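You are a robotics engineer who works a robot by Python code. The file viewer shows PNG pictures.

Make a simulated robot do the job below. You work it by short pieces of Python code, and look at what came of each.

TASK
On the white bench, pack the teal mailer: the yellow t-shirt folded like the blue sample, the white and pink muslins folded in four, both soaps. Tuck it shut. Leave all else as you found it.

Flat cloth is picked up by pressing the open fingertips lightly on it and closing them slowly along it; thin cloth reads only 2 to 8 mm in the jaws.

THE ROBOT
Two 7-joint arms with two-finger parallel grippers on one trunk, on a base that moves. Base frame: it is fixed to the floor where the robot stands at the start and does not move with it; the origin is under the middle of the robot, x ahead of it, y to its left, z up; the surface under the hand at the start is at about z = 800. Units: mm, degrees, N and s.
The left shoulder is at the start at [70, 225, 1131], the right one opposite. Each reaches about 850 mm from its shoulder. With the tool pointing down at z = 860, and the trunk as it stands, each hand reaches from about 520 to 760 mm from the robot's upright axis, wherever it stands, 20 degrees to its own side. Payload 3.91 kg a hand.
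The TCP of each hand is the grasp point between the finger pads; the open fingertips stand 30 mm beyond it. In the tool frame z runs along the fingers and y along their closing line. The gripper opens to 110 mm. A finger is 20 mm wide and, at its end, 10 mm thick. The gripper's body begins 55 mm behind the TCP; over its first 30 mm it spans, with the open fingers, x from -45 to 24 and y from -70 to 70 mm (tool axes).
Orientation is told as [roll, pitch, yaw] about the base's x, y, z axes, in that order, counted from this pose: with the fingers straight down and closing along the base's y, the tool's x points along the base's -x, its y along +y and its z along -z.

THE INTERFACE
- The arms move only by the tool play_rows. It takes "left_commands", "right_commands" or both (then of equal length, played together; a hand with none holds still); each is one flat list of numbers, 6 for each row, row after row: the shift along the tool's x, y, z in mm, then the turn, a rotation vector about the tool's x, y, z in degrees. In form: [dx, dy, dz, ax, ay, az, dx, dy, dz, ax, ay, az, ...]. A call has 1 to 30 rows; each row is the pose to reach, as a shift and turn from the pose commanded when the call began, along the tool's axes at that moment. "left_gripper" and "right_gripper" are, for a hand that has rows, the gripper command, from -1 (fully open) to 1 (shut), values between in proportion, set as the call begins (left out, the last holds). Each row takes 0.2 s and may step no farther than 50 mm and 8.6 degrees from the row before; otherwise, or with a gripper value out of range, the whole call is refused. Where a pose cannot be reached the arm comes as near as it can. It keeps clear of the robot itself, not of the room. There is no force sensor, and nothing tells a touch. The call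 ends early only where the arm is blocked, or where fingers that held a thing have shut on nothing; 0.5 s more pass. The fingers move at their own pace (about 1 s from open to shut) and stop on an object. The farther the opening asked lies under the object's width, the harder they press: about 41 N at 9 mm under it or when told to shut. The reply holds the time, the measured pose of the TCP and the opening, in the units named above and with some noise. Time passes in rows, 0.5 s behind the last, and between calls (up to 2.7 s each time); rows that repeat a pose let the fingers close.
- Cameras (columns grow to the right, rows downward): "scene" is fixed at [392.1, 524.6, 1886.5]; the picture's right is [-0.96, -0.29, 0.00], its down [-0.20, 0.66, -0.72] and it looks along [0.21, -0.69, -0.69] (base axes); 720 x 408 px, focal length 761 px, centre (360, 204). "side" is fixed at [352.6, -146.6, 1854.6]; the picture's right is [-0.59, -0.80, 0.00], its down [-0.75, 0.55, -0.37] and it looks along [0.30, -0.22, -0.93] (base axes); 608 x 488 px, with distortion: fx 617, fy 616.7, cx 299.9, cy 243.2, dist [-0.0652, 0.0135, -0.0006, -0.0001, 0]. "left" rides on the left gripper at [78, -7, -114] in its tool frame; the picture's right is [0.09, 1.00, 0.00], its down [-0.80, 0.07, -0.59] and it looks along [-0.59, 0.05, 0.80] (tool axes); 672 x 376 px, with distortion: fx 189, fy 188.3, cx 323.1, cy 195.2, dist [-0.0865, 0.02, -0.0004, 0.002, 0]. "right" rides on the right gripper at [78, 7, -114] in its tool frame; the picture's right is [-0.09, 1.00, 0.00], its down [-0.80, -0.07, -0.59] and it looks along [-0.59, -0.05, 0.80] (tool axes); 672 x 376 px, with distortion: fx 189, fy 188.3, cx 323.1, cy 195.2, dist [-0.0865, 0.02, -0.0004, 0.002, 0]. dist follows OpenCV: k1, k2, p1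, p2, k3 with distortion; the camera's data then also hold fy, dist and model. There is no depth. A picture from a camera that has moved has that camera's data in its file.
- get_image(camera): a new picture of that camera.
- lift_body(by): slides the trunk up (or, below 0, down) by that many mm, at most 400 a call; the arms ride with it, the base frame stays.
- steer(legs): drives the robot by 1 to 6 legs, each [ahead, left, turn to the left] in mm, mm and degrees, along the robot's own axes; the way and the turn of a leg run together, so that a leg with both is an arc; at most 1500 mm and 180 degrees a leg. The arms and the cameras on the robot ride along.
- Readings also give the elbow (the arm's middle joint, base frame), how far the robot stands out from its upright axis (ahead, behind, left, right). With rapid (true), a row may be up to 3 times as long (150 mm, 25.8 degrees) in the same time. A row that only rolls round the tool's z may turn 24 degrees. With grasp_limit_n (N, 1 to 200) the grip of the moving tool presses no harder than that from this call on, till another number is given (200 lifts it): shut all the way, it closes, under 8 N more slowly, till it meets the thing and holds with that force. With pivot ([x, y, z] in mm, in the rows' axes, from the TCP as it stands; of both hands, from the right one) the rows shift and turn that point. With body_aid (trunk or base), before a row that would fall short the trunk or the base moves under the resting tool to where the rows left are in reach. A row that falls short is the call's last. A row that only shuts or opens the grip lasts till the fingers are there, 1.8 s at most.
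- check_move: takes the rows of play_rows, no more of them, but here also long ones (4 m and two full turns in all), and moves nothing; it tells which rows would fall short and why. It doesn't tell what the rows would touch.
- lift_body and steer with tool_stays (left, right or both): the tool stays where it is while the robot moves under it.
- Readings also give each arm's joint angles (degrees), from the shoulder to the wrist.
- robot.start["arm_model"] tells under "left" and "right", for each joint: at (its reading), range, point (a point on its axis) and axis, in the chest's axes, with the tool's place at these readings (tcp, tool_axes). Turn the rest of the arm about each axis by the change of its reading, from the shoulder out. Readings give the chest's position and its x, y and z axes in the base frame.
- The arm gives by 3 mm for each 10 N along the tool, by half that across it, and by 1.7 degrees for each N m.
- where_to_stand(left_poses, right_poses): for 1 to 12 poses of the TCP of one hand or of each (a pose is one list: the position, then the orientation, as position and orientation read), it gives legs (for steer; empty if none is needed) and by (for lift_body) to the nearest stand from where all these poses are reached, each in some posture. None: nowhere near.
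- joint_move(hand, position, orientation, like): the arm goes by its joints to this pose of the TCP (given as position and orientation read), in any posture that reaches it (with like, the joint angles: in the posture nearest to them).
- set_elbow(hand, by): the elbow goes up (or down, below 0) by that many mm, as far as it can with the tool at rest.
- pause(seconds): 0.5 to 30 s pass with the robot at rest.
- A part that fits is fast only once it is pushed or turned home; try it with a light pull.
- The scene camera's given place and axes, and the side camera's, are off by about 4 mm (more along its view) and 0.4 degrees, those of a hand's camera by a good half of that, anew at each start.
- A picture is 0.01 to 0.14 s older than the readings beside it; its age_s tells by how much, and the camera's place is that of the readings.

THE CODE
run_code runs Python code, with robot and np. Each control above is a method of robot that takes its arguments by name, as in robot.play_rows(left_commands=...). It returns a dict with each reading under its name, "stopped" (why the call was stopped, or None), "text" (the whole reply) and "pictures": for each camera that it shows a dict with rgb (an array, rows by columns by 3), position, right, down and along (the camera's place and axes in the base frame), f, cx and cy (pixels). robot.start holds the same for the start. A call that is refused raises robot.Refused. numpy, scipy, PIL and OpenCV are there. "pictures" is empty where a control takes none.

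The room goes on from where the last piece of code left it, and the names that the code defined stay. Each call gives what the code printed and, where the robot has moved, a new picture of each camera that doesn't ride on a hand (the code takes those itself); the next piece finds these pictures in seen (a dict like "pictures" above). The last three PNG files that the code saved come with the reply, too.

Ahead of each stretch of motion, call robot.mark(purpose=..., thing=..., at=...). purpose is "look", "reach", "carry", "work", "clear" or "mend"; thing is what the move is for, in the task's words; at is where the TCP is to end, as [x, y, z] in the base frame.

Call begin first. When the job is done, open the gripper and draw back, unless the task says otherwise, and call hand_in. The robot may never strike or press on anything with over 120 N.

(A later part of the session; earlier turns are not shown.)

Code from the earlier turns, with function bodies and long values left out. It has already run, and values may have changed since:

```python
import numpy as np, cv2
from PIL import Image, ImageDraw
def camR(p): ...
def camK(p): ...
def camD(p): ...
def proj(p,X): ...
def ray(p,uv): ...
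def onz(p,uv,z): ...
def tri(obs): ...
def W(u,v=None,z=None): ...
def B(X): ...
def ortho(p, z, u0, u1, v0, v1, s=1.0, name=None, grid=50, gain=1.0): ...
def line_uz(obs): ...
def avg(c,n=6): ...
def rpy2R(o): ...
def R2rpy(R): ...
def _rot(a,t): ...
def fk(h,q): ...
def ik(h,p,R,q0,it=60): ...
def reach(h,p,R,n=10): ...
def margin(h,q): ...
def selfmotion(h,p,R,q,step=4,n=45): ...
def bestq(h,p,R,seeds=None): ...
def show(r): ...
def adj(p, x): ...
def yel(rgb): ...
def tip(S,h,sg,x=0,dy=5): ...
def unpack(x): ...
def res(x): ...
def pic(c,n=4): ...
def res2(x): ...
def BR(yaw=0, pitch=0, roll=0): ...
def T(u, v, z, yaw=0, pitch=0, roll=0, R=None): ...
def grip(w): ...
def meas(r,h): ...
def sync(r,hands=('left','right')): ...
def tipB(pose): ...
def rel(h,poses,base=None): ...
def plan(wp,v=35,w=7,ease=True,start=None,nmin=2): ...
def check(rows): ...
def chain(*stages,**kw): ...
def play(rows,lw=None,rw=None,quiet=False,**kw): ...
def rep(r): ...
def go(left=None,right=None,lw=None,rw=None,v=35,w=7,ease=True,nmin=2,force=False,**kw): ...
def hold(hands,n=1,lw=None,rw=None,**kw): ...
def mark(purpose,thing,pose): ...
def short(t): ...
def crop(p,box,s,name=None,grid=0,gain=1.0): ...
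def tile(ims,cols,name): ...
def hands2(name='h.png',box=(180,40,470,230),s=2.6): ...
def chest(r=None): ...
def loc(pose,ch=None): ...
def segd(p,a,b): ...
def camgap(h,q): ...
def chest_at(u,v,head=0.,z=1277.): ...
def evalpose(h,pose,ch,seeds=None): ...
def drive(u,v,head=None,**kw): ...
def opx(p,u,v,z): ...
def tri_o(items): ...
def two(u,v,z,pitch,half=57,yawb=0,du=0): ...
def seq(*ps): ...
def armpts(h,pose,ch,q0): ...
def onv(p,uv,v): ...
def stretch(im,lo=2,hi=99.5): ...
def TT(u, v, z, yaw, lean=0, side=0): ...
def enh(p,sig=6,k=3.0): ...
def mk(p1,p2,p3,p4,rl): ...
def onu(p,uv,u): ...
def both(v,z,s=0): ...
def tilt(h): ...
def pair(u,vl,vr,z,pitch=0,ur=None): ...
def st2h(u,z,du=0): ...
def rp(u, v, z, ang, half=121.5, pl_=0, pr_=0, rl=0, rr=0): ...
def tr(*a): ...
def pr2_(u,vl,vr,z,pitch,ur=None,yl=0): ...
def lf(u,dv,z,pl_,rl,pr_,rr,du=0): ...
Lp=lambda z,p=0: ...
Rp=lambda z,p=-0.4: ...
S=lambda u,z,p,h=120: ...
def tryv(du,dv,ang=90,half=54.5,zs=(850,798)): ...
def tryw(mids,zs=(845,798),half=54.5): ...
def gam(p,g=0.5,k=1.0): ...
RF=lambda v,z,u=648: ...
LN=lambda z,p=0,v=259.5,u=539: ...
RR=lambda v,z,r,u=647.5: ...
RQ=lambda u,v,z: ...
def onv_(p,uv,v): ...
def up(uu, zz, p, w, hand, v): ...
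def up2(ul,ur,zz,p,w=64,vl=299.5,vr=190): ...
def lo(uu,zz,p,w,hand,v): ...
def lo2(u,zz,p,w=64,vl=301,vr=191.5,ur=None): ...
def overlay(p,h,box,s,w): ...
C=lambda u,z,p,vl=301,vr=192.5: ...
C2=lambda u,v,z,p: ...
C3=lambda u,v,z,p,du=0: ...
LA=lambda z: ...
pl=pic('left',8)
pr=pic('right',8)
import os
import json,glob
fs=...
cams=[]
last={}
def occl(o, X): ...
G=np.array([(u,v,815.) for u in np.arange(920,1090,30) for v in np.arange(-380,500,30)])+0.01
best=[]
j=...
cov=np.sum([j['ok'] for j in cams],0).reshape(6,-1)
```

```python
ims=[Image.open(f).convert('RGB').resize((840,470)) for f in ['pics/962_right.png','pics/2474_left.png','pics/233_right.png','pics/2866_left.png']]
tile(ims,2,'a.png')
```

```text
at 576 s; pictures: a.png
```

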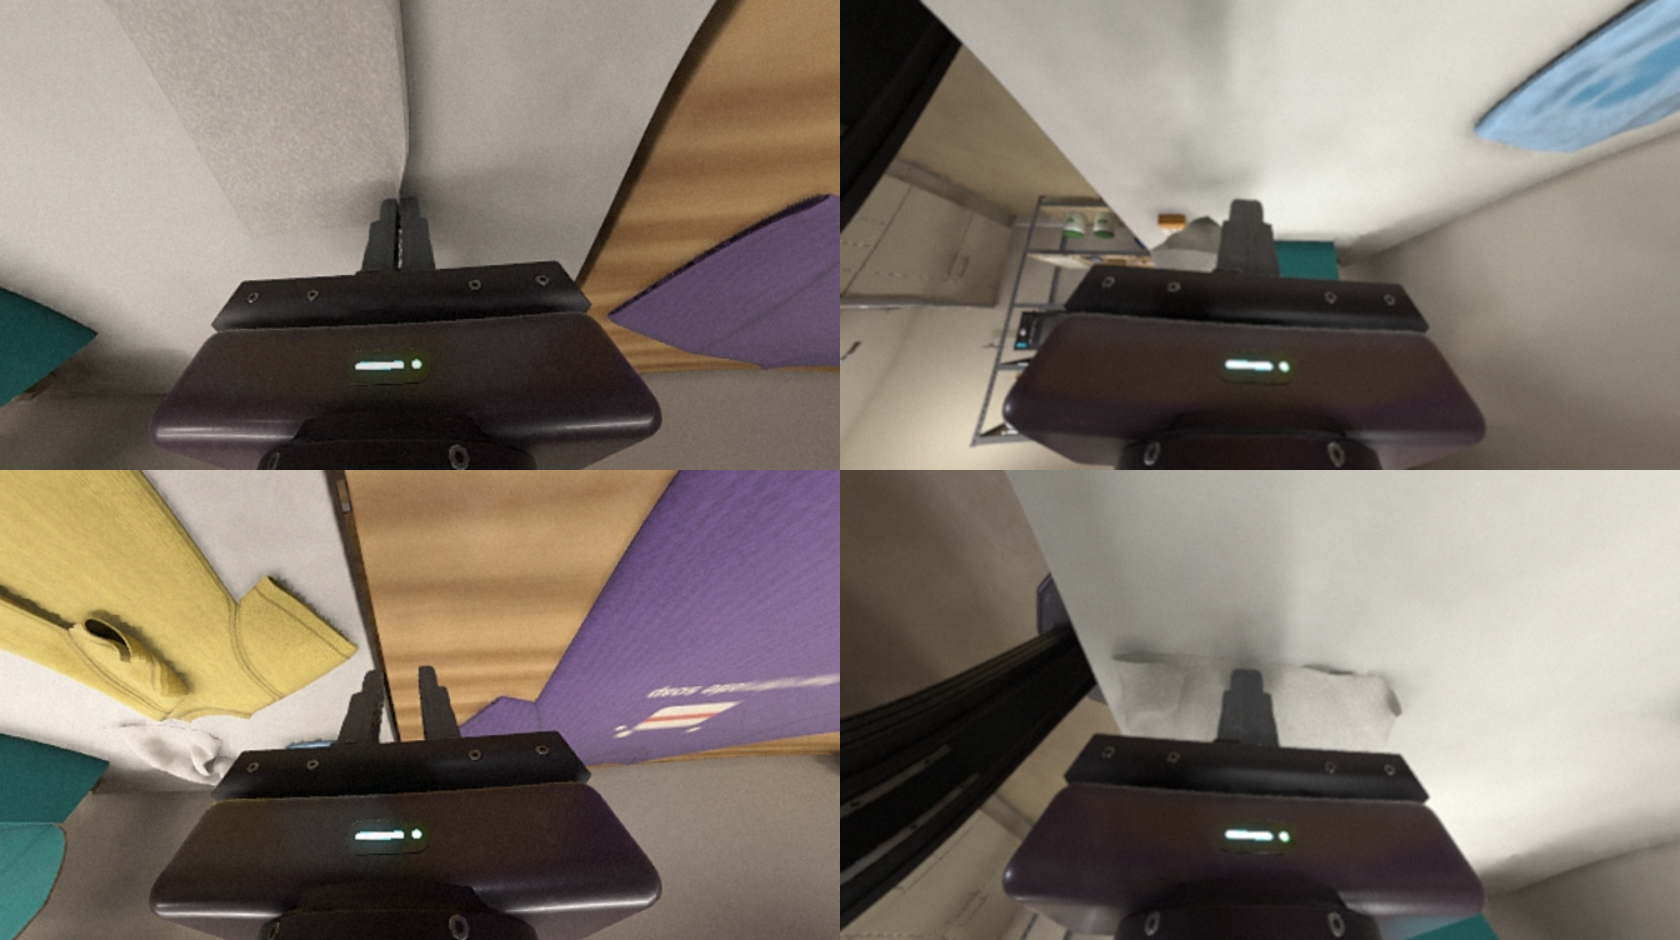

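```python
G2=np.array([(u,v,800.) for u in np.arange(400,1100,70) for v in np.arange(550,1700,70)])
sc=[]
for j in cams:
    Xw=W(G2); R=camR(j); Xc=(Xw-np.array(j['position']))@R.T
    ok=(Xc[:,2]>50)&(np.abs(Xc[:,0]/Xc[:,2])<2.2)&(np.abs(Xc[:,1]/Xc[:,2])<1.4)
    uv=np.array([proj(j,x) for x in Xw]); ok&=(uv[:,0]>0)&(uv[:,0]<672)&(uv[:,1]>0)&(uv[:,1]<376)
    ok&=~((uv[:,1]>210)&(uv[:,0]>130)&(uv[:,0]<520))
    o=B(j['position']); w_=(ok*(o[2]-800)/np.linalg.norm(G2-o,axis=1)**3).sum()*1e6
    sc.append((round(float(w_),1),int(ok.sum()),j['file'],o.round().tolist()))
sc.sort(key=lambda x:-x[1]*(x[3][2]-800))
for s in sc[:10]: print(s)
tile([Image.open(s[2]).convert('RGB').resize((840,470)) for s in sc[:4]],2,'a.png')
```

```text
(61.5, 170, 'pics/040_left.png', [272.0, 152.0, 1116.0])
(80.1, 155, 'pics/090_left.png', [367.0, 227.0, 1116.0])
(16.8, 86, 'pics/046_right.png', [466.0, -314.0, 1261.0])
(27.6, 106, 'pics/071_right.png', [443.0, -40.0, 1107.0])
(28.6, 84, 'pics/096_right.png', [538.0, 35.0, 1107.0])
(73.8, 60, 'pics/2600_left.png', [564.0, 341.0, 1153.0])
(35.3, 69, 'pics/1106_left.png', [370.0, 153.0, 1069.0])
(37.4, 67, 'pics/1127_left.png', [372.0, 177.0, 1066.0])
(7.1, 49, 'pics/000_left.png', [221.0, 69.0, 1156.0])
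(15.8, 63, 'pics/753_right.png', [590.0, -14.0, 1073.0])
at 576 s; pictures: a.png
```

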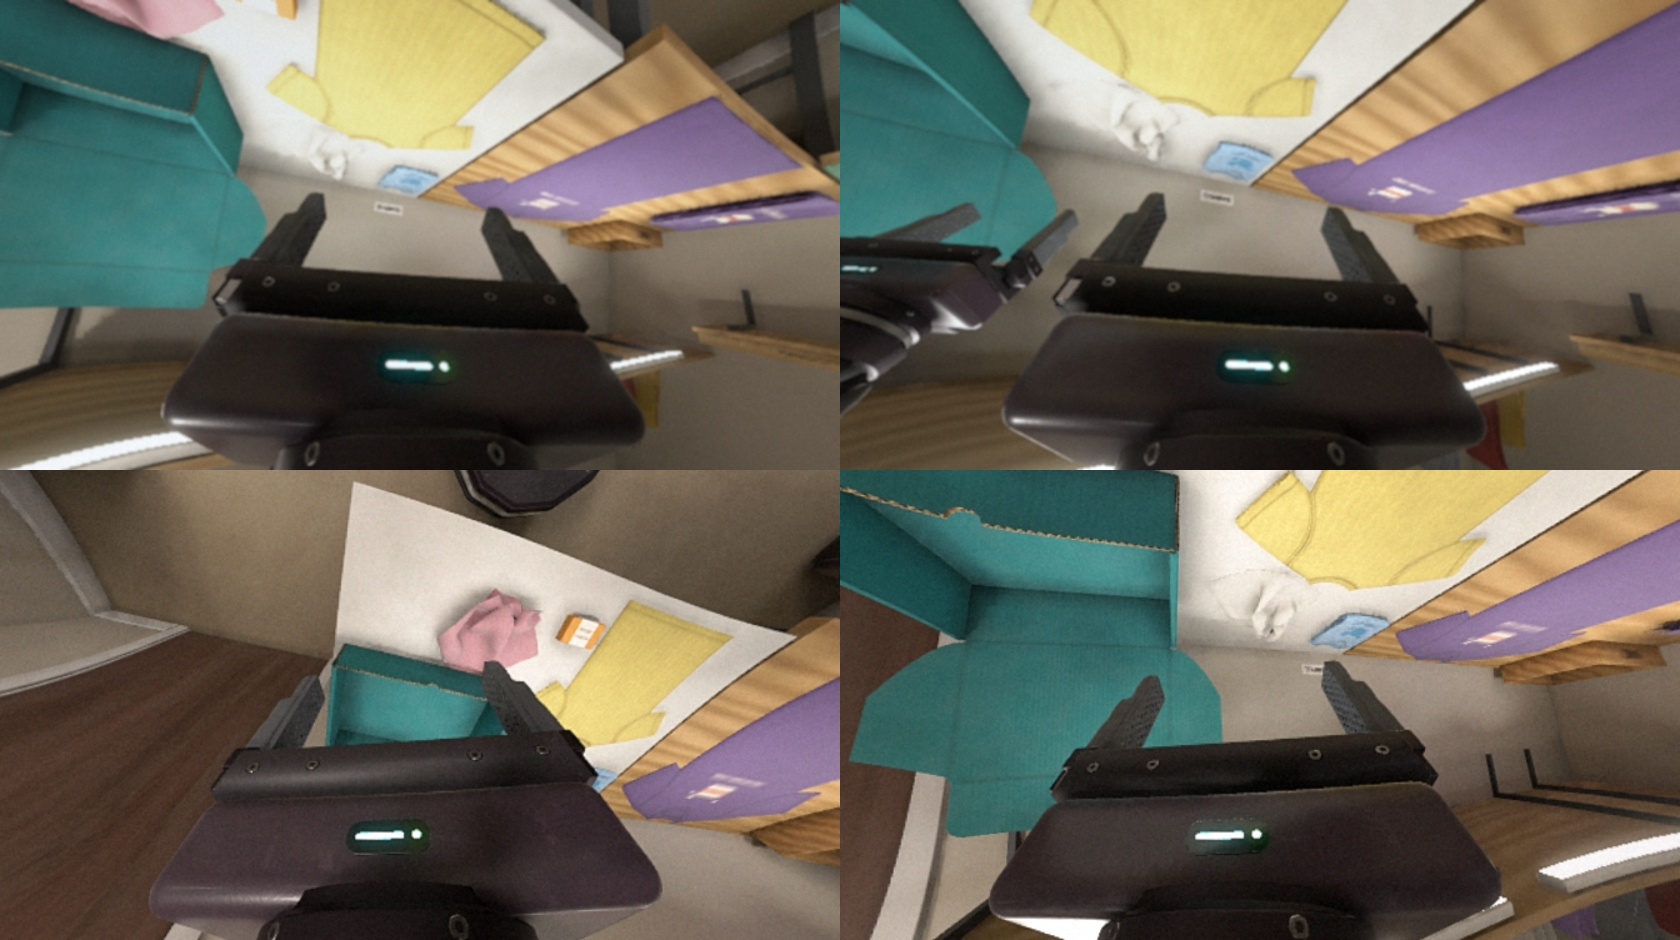

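```python
X=np.array([506,61,812.]); cand=[]
for j in cams:
    o=B(j['position']); d=X-o; dist=np.linalg.norm(d); el=np.degrees(np.arcsin(-d[2]/dist))
    Xc=camR(j)@(W(X)-np.array(j['position']))
    if Xc[2]<30 or abs(Xc[0]/Xc[2])>1.8 or abs(Xc[1]/Xc[2])>1.1: continue
    uv=proj(j,W(X))
    if not(25<uv[0]<650 and 20<uv[1]<200): continue
    cand.append((np.cos(np.radians(el))/dist*1000,el,dist,j,uv))
cand.sort(key=lambda x:-x[0]); ims=[]
for c_ in cand[:12]:
    j=c_[3]; u,v=c_[4]; im=Image.open(j['file']).convert('RGB').crop((int(u-55),int(v-45),int(u+55),int(v+45))).resize((385,315),Image.BICUBIC); ims.append(im); print(j['file'],round(c_[1]),round(c_[2]))
tile(ims,4,'a.png')
```

```text
pics/4655_left.png 44 191
pics/1880_right.png 43 201
pics/3331_left.png 33 244
pics/1942_right.png 37 245
pics/1640_right.png 48 212
pics/4019_right.png 21 302
pics/822_left.png 34 271
pics/1842_right.png 50 221
pics/209_left.png 30 304
pics/3891_left.png 42 267
pics/3271_left.png 42 272
pics/2420_right.png 53 225
at 576 s; pictures: a.png
```

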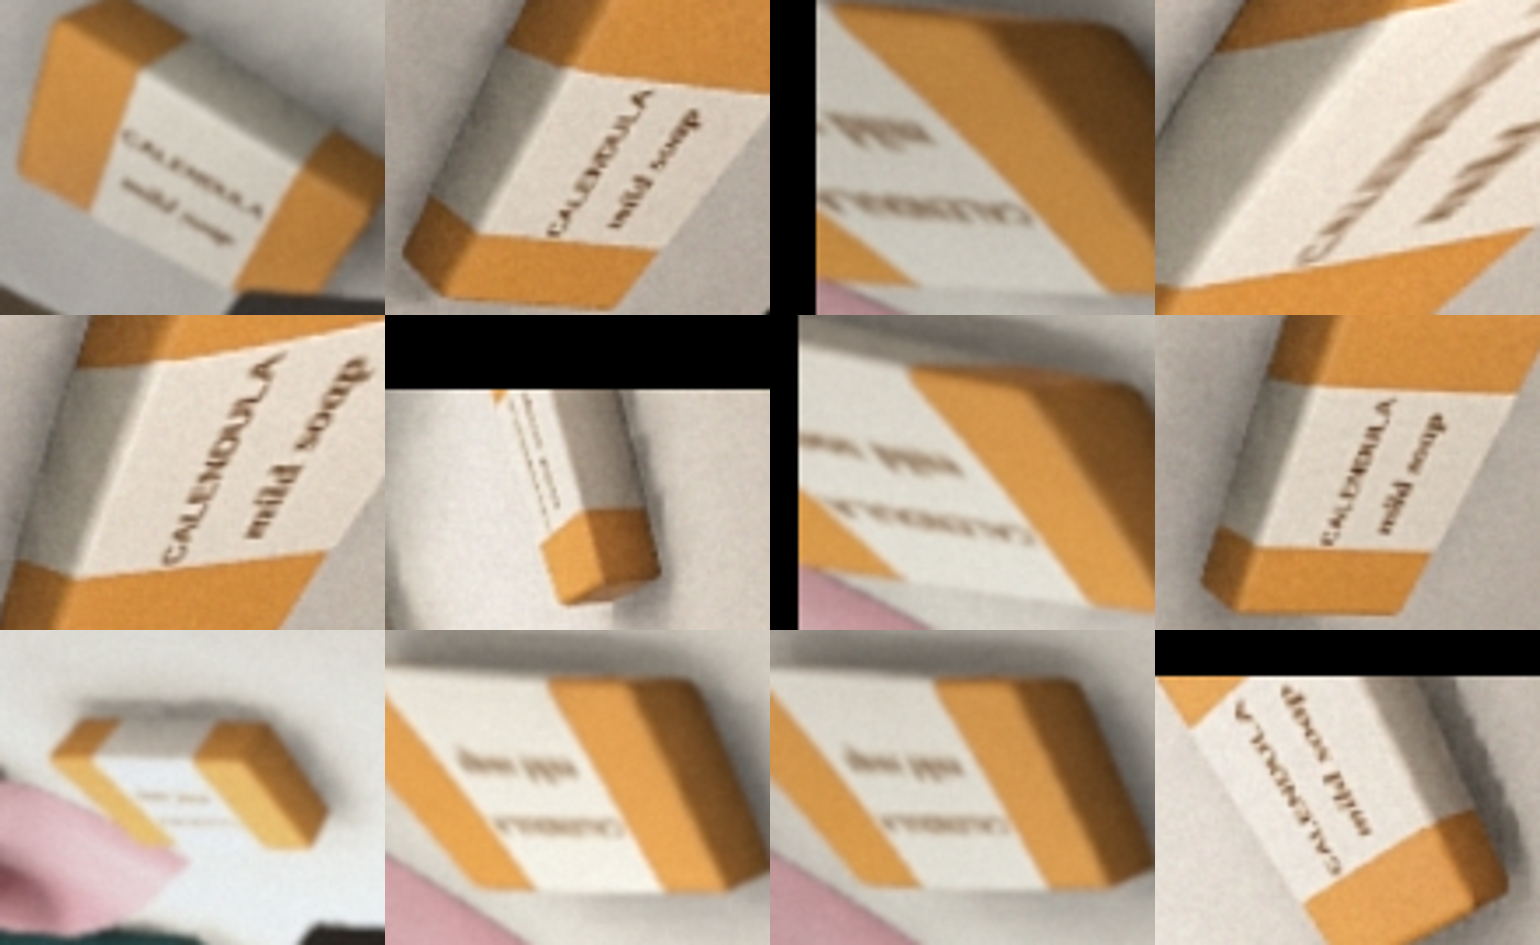

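```python
pl=pic('left',24);pd=pic('side',24);ps=pic('scene',24)
tile([crop(ps,(375,165,475,335),5.5,grid=10,gain=1.5),crop(pl,(195,45,335,195),5.5,grid=10,gain=1.1)],2,'a.png')
crop(pd,(205,290,345,410),7,'b.png',grid=10,gain=1.5)
```

```text
at 576 s; pictures: a.png, b.png
```

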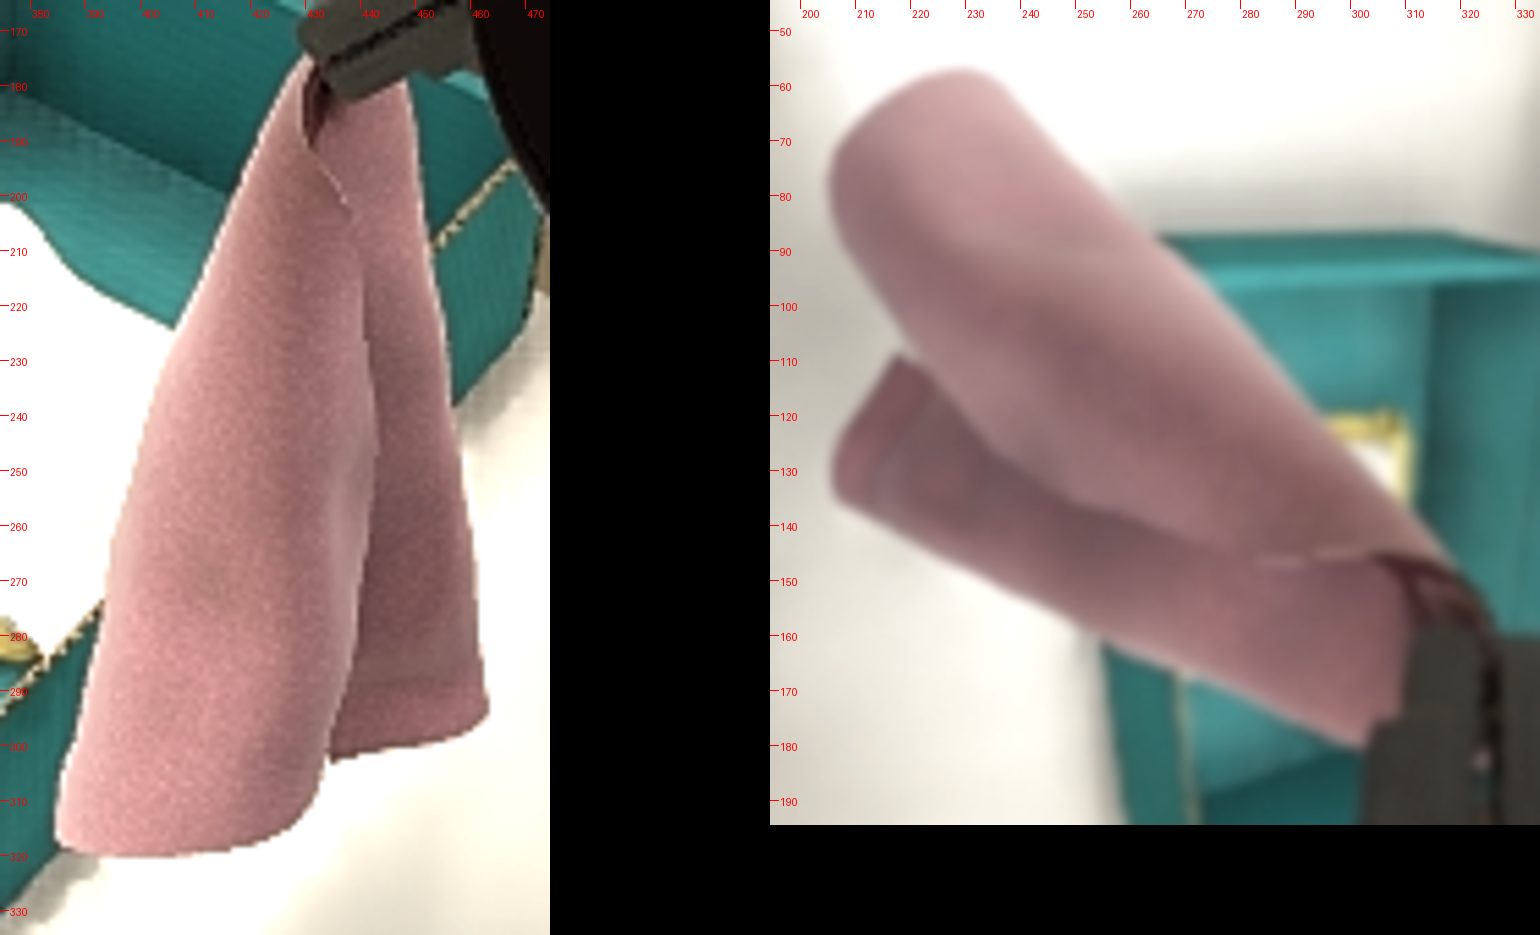

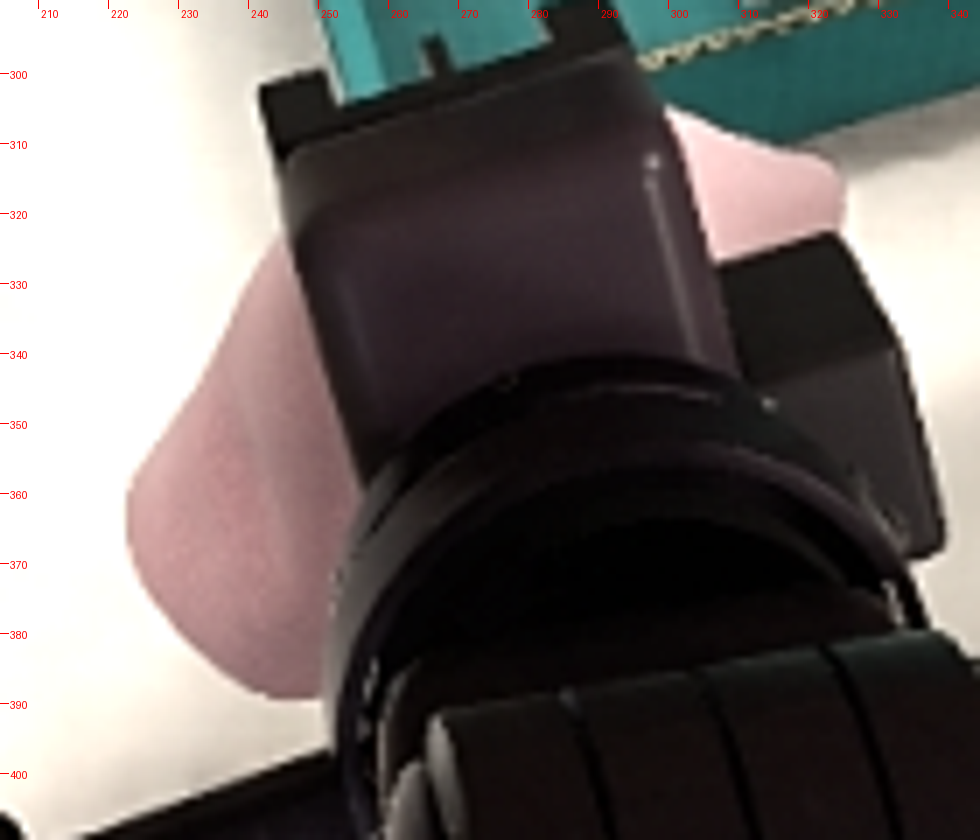

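```python
wp={'right':[T(510,-245,952,yaw=90,pitch=20,roll=35),T(535,-215,950,yaw=90,pitch=15,roll=72)]}
rows=plan(wp,v=30,w=7.5); print(len(rows['right']),short(check(rows)))
mark('reach','pink muslin',wp['right'][-1])
go(**wp,v=30,w=7.5,rw=60)
pr=pic('right',16)
crop(pr,(0,0,672,376),1.7,'a.png',grid=40)
crop(pr,(230,60,430,230),5.5,'b.png',grid=10,gain=1.3)
```

```text
12 every row is in reach
t 579.2 base [22.4, -83.3, -18.9] chest z 1341.9
  left tip [ 554.7  -41.  1227.8] err [-0.3 -1.  -0.2] ang 0.1 w 1.9 q [136, 17, -110, 118, -71, -4, 99] el [ 323.  229. 1547.]
  right tip [ 535.8 -216.5  949.9] err [ 0.8 -1.5 -0.1] ang 0.1 w 60.4 q [64, 63, -114, 90, 12, 41, 53] el [ 256. -552. 1269.]
at 579 s; pictures: scene, side, a.png, b.png
```

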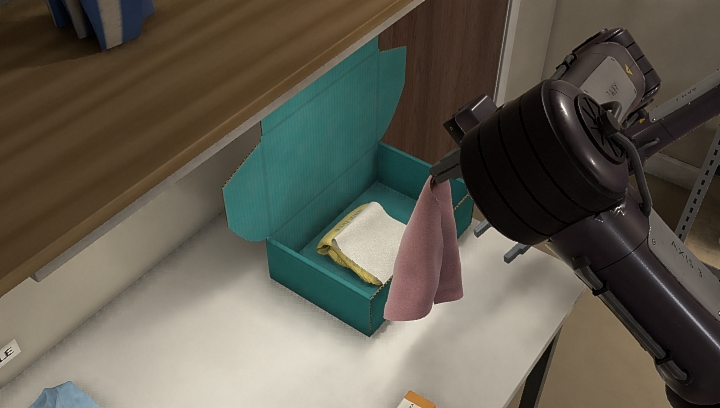

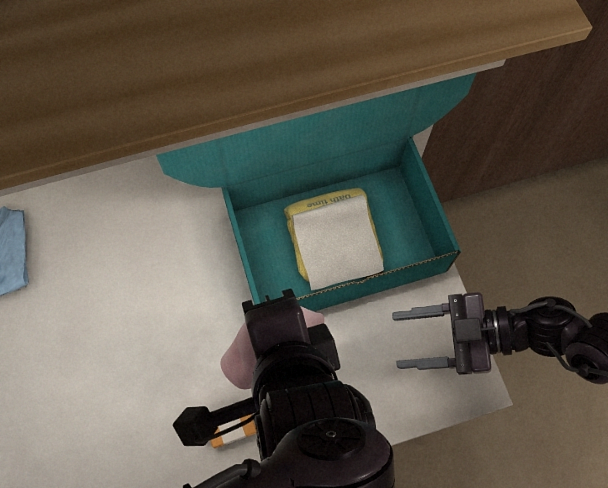

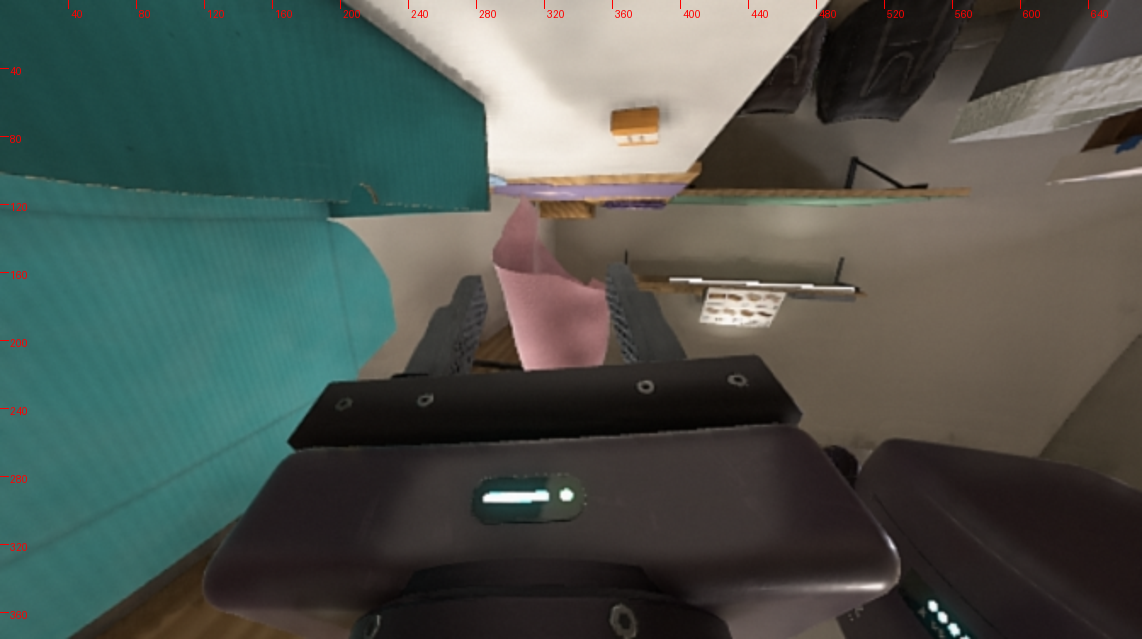

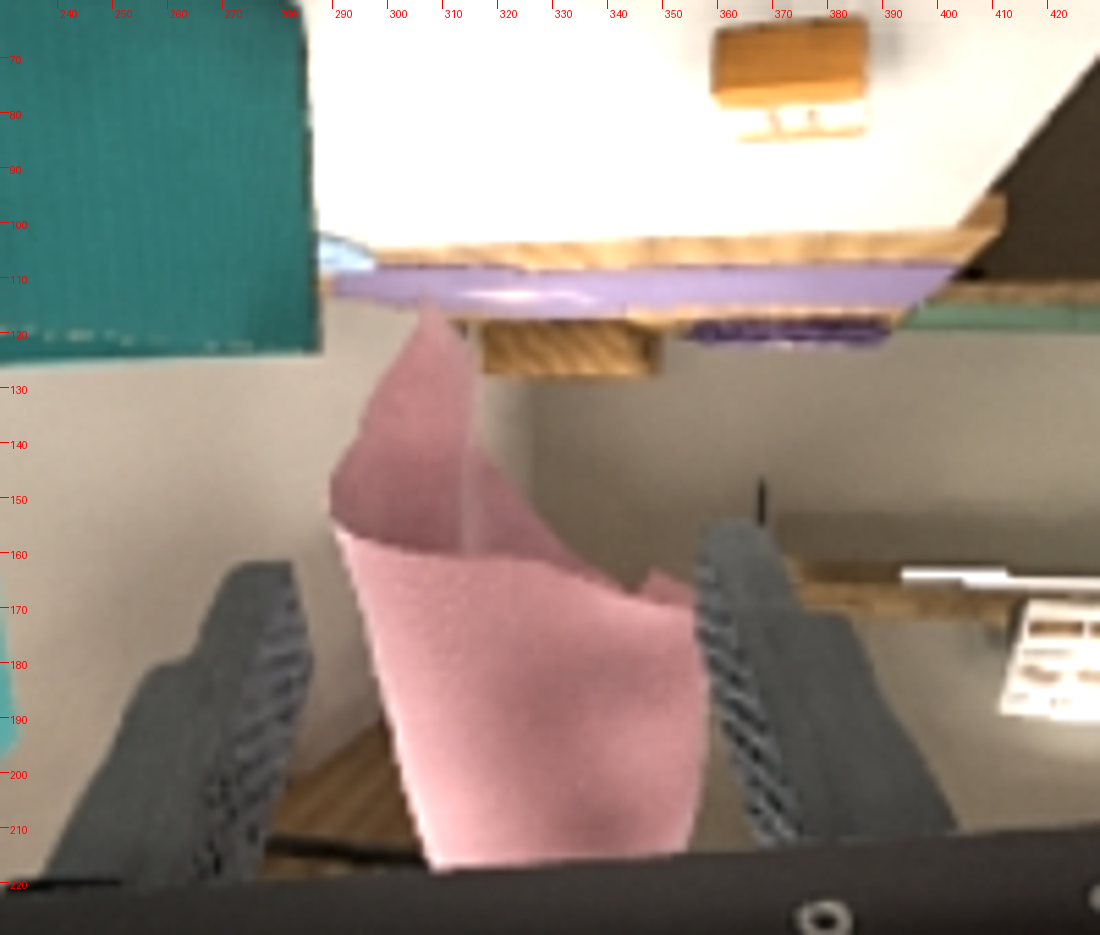

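```python
pl=pic('left',24);ps=pic('scene',24);pr=pic('right',24);pd=pic('side',16)
tr((ps,(435,303)),(pl,(218,108.5)))
tr((ps,(435,303)),(pl,(218,108.5)),(pr,(348,163)))
tr((ps,(463.5,294)),(pl,(206,133)))
tr((ps,(463.5,294)),(pr,(357,172)))
tr((ps,(385,318)),(pl,(233,58)))
tr((pd,(325,317)),(pr,(290,153)))
tr((pd,(222.5,363)),(pl,(226,57)))
for v in (-60,-30,0): print(onv_(pr,(307,113),v).round())
tile([crop(ps,(415,255,475,325),9,grid=10,gain=1.6),crop(pl,(200,95,260,165),9,grid=10,gain=1.3)],2,'a.png')
```

```text
[537. -40. 972.] [1.0, 1.0] from hand 176
[537. -40. 974.] [1.1, 1.0, 0.2] from hand 177
[509. -75. 980.] [1.0, 1.0] from hand 145
[513. -79. 979.] [4.5, 4.5] from hand 141
[575.  34. 979.] [2.7, 2.7] from hand 254
[ 602. -129.  948.] [1.6, 1.6] from hand 109
[579.  36. 931.] [3.3, 3.3] from hand 255
[603. -60. 891.]
[614. -30. 888.]
[625.   0. 886.]
at 579 s; pictures: a.png
```

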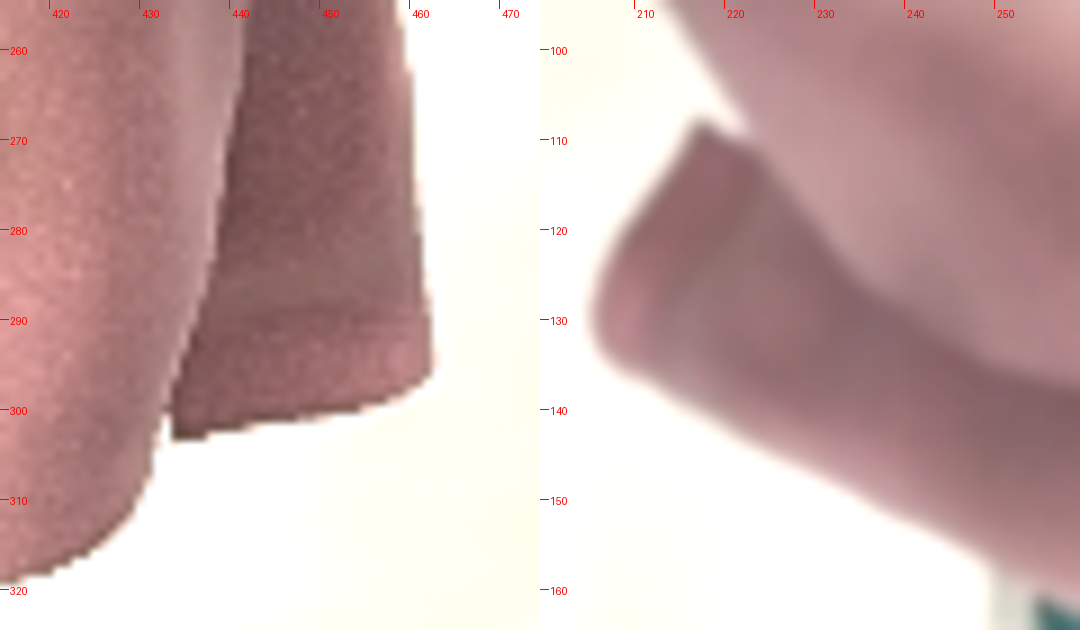

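```python
wp={'left':[T(540,-60,1222,yaw=-55,pitch=38),T(535,-110,1205,yaw=-15,pitch=34)],
    'right':[T(500,-265,970,yaw=90,pitch=18,roll=36),T(480,-300,985,yaw=90,pitch=18,roll=0)]}
rows=plan(wp,v=30,w=7); print(len(rows['left']),short(check(rows)))
ch=chest_at(110,220,-19.5,1342)
for p in [T(620,110,1150,yaw=-10,pitch=30),T(640,120,1100,yaw=-5,pitch=26),T(645,200,1020,yaw=-5,pitch=18),T(645,300,920,yaw=-5,pitch=10),T(645,390,830,yaw=-5,pitch=5)]:
    print(evalpose('left',p,ch,[[120,17,-110,118,-71,-4,160]]))
```

```text
13 every row is in reach
--
2 [102, -5, -99, 80, -80, -12, 170]
9 [96, 8, -105, 85, -72, -10, 162]
21 [90, 19, -116, 84, -60, -6, 150]
29 [79, 25, -118, 72, -53, -4, 134]
at 579 s; pictures: scene, side
```

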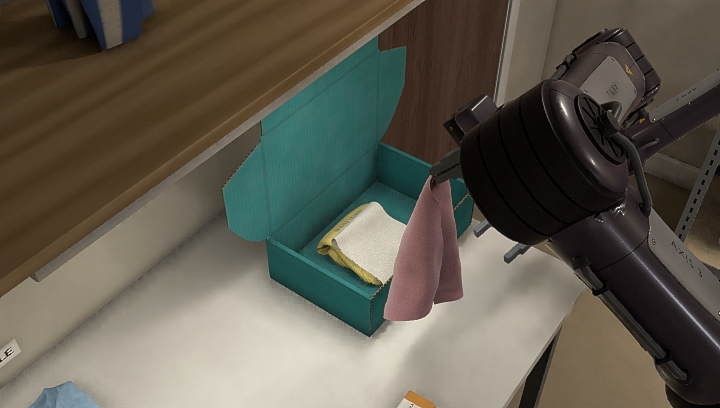

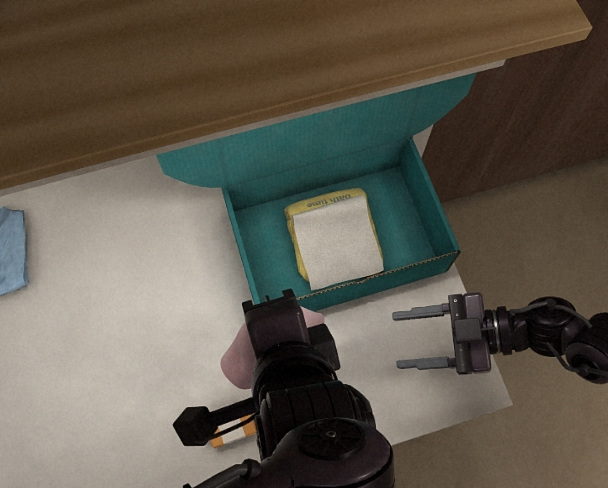

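```python
ch=chest_at(115,130,-19.5,1342)
path=[T(610,110,1205,yaw=-32,pitch=38),T(595,100,1142,yaw=-28,pitch=33),T(618,138,1098,yaw=-28,pitch=30),T(665,217,1000,yaw=-28,pitch=24),T(712,295,900,yaw=-28,pitch=18),T(748,355,832,yaw=-28,pitch=14)]
for p in path: print(evalpose('left',p,ch,[[120,17,-110,118,-71,-4,150],[80,25,-118,72,-53,-4,110]]))
wp={'left':[T(550,-60,1222,yaw=-60,pitch=40),T(544,-91,1215,yaw=-32,pitch=38)],
    'right':[T(500,-265,970,yaw=90,pitch=18,roll=36),T(470,-290,975,yaw=85,pitch=18,roll=0)]}
rows=plan(wp,v=30,w=7); print(len(rows['left']),short(check(rows)))
```

```text
10 [131, 8, -107, 111, -73, -3, 161]
6 [120, 6, -107, 110, -75, -8, 165]
13 [116, 12, -113, 109, -69, -11, 158]
26 [103, 23, -121, 100, -57, -15, 137]
32 [85, 30, -113, 79, -52, -13, 111]
35 [75, 24, -111, 53, -48, -3, 95]
12 every row is in reach
at 579 s; pictures: scene, side
```

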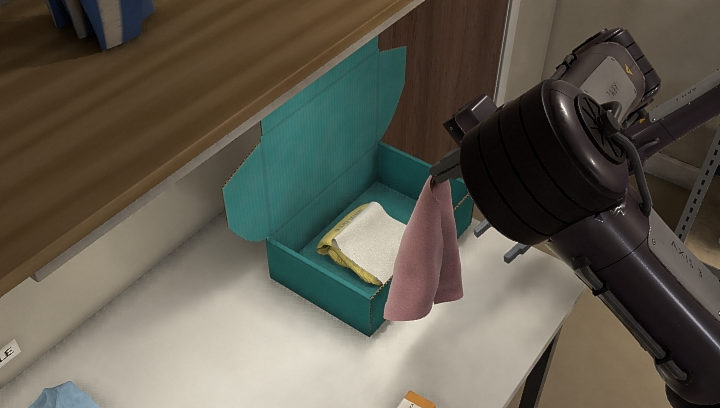

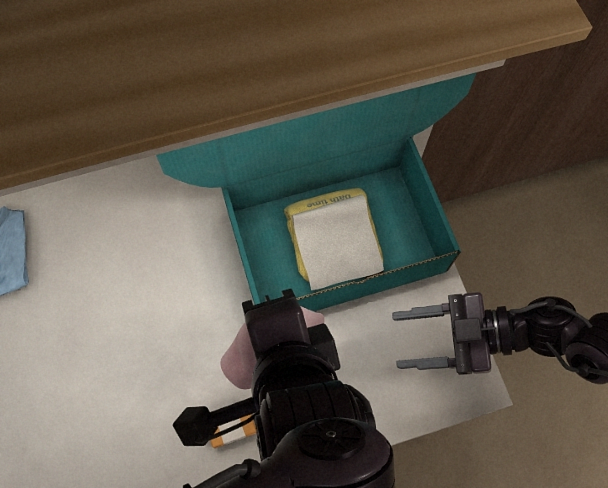

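```python
mark('carry','pink muslin',path[0])
play(rows,rw=34,quiet=True)
drive(115,128,-19.5)
pl=pic('left',8);pd=pic('side',8);ps=pic('scene',8);pr=pic('right',8)
tile([crop(pl,(100,0,500,240),2.6,grid=20),crop(pr,(0,0,672,376),1.55,grid=40)],1,'a.png')
```

```text
base uv [114.5 135. ] heading -19.7
t 584.3 base [153.0, 89.0, -19.7] chest z 1342.6
  left tip [ 611.3  106.8 1214.2] err [0. 0. 0.] ang 0.0 w 1.9 q [134, 7, -108, 112, -72, -1, 161] el [ 405.  376. 1547.]
  right tip [536.6 -92.5 974.6] err [0. 0. 0.] ang 0.0 w 35.4 q [100, 61, -120, 127, -60, -25, 66] el [ 347. -346. 1361.]
at 585 s; pictures: scene, side, a.png
```

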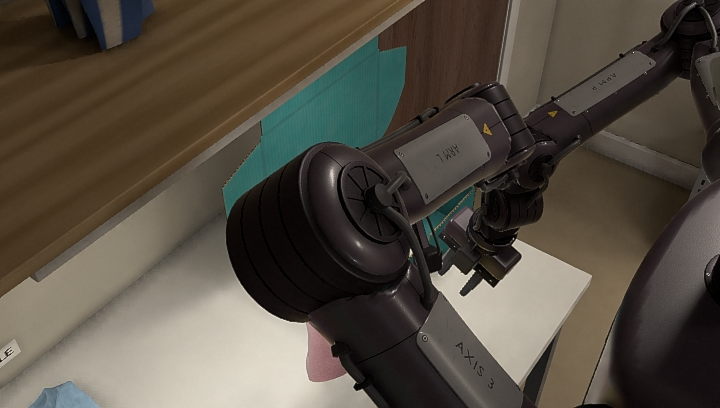

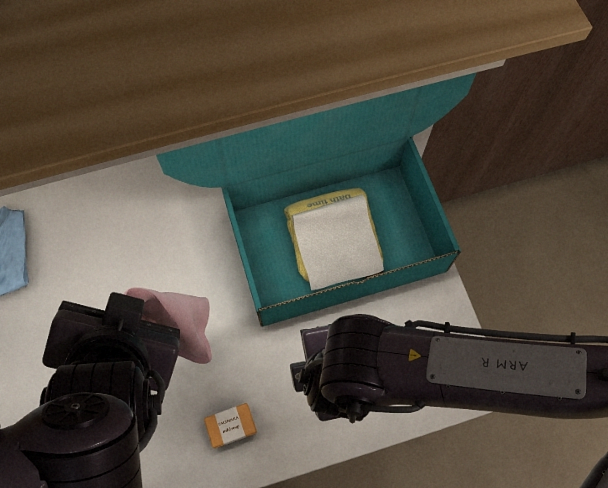

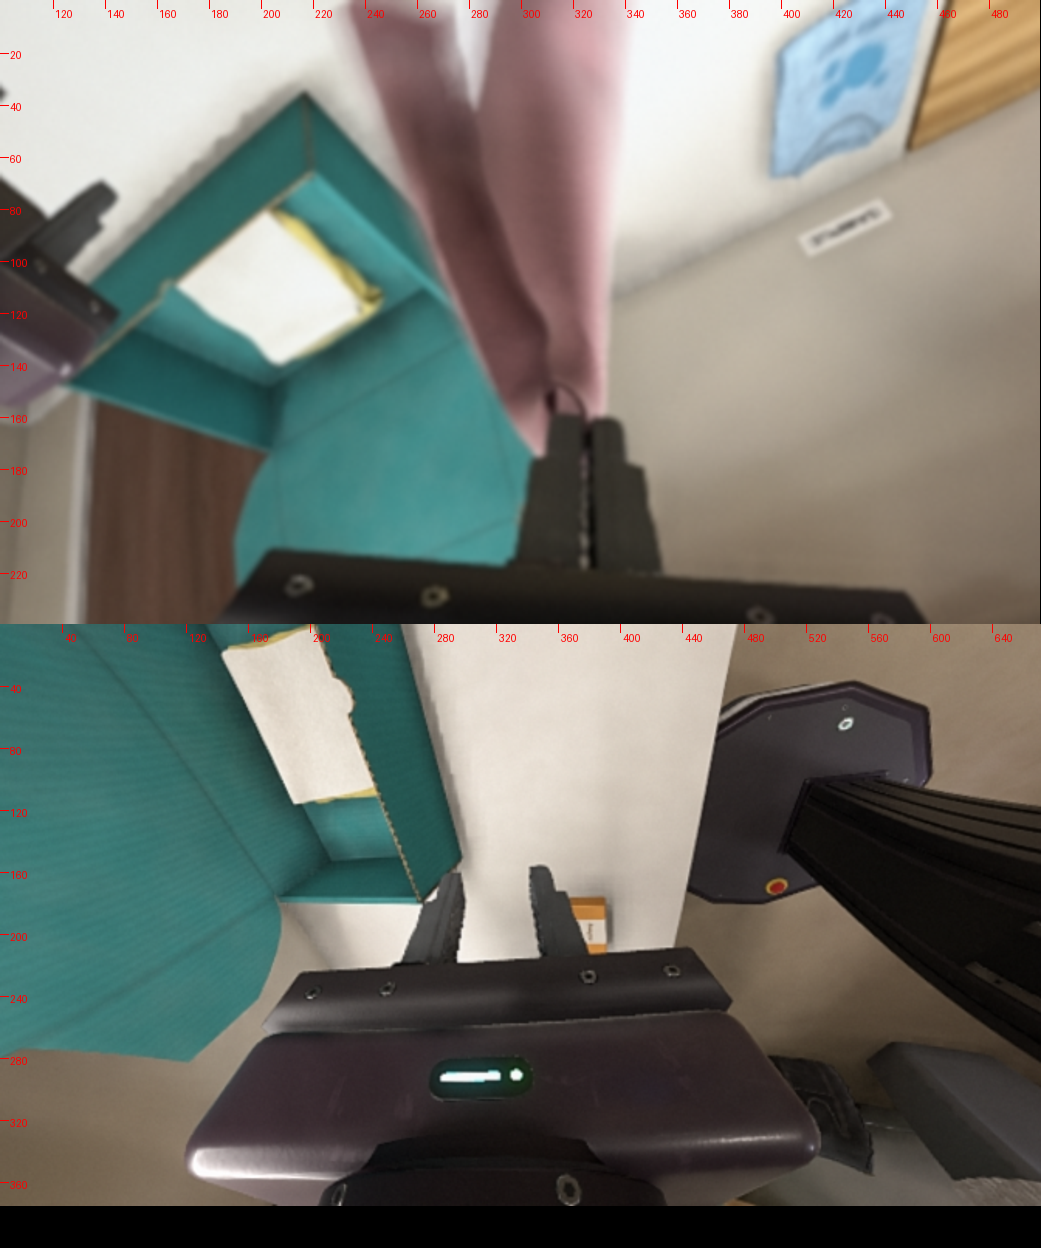

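```python
wp={'left':[T(597,100,1142,yaw=-30,pitch=34),T(620,135,1098,yaw=-30,pitch=31),T(672,210,1000,yaw=-30,pitch=24),T(724,285,900,yaw=-30,pitch=18),T(762,340,832,yaw=-30,pitch=15)]}
rows=plan(wp,v=[28,22,24,24,22],w=5); print(len(rows['left']),short(check(rows)))
mark('work','pink muslin',wp['left'][-1])
play(rows)
pl=pic('left',8);pd=pic('side',16);ps=pic('scene',16);pr=pic('right',8)
tile([crop(pd,(20,260,260,440),4.5,grid=20,gain=1.4)],1,'a.png')
tile([crop(pl,(0,0,672,376),1.6,grid=40)],1,'b.png')
```

```text
23 every row is in reach
t 593.7 base [152.9, 88.9, -19.8] chest z 1342.4
  left tip [763.3 337.2 832.8] err [ 1.3 -2.8  0.8] ang 0.4 w 1.9 q [80, 19, -124, 52, -42, 3, 102] el [ 467.  439. 1280.]
  right tip [536.2 -93.8 974.5] err [-0.4 -1.4 -0.1] ang 0.1 w 35.4 q [100, 61, -121, 128, -60, -25, 66] el [ 346. -346. 1360.]
at 594 s; pictures: scene, side, a.png, b.png
```

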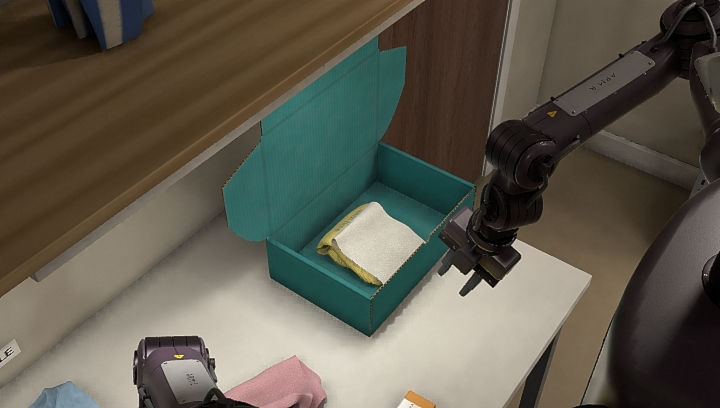

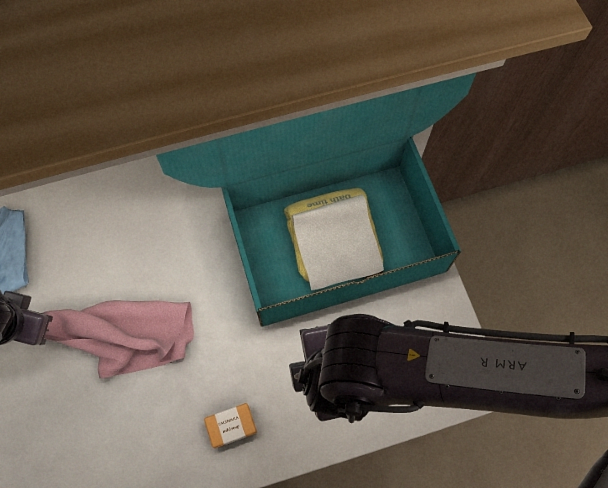

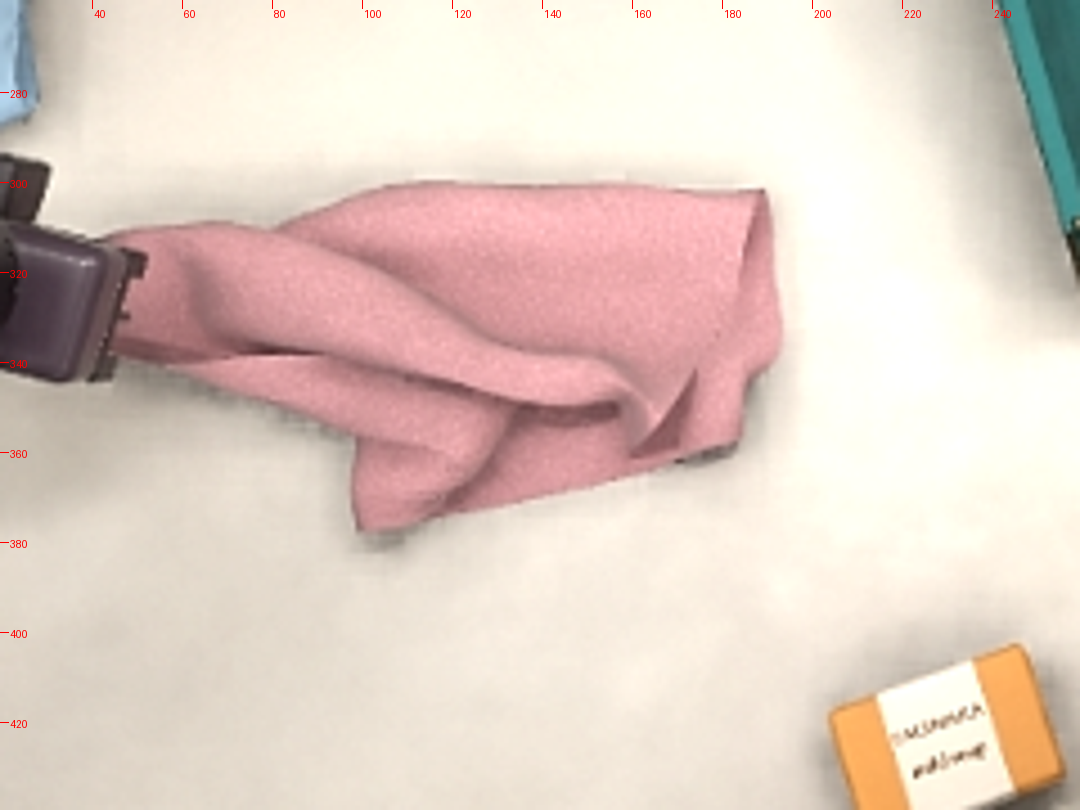

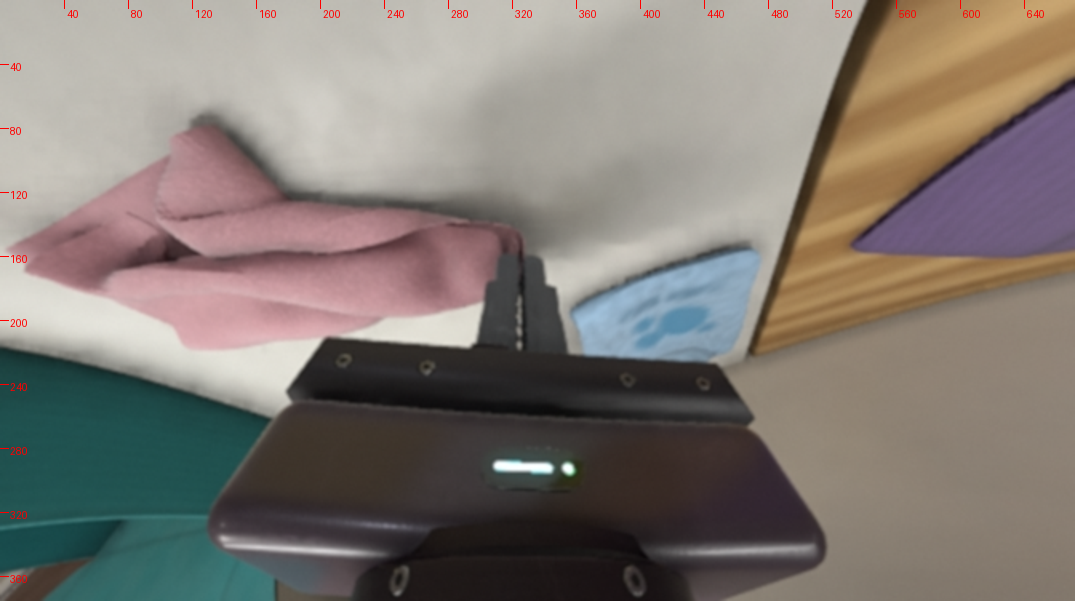

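```python
for uv in [(160,360),(174,341),(157,348),(189,301),(183,358),(99,377)]: print(uv,B(onz(pd,uv,812)).round())
wp={'right':[T(590,0,965,yaw=76,pitch=12),T(632,112,890,yaw=62,pitch=6)]}
mark('reach','pink muslin',wp['right'][-1])
pd0=pd;ps0=ps
go(**wp,v=35,w=7)
pr=pic('right',24)
tile([crop(pr,(200,70,440,230),4.6,grid=10,gain=1.15)],1,'a.png')
tile([crop(pd0,(135,320,200,375),9,grid=10,gain=1.6),crop(ps0,(265,350,335,408),8.5,grid=10,gain=1.6)],2,'b.png')
```

```text
(160, 360) [643. 146. 812.]
(174, 341) [668. 116. 812.]
(157, 348) [664. 147. 812.]
(189, 301) [730.  75. 812.]
(183, 358) [635. 108. 812.]
(99, 377) [644. 252. 812.]
t 596.5 base [152.9, 88.9, -19.8] chest z 1342.7
  left tip [763.5 339.  832.2] err [ 1.5 -1.   0.2] ang 0.3 w 1.9 q [80, 19, -124, 53, -42, 3, 102] el [ 467.  440. 1281.]
  right tip [631.3 111.4 890.6] err [-0.7 -0.6  0.6] ang 0.4 w 35.4 q [83, 10, -111, 75, -64, -7, 94] el [ 481. -125. 1300.]
at 597 s; pictures: scene, side, a.png, b.png
```

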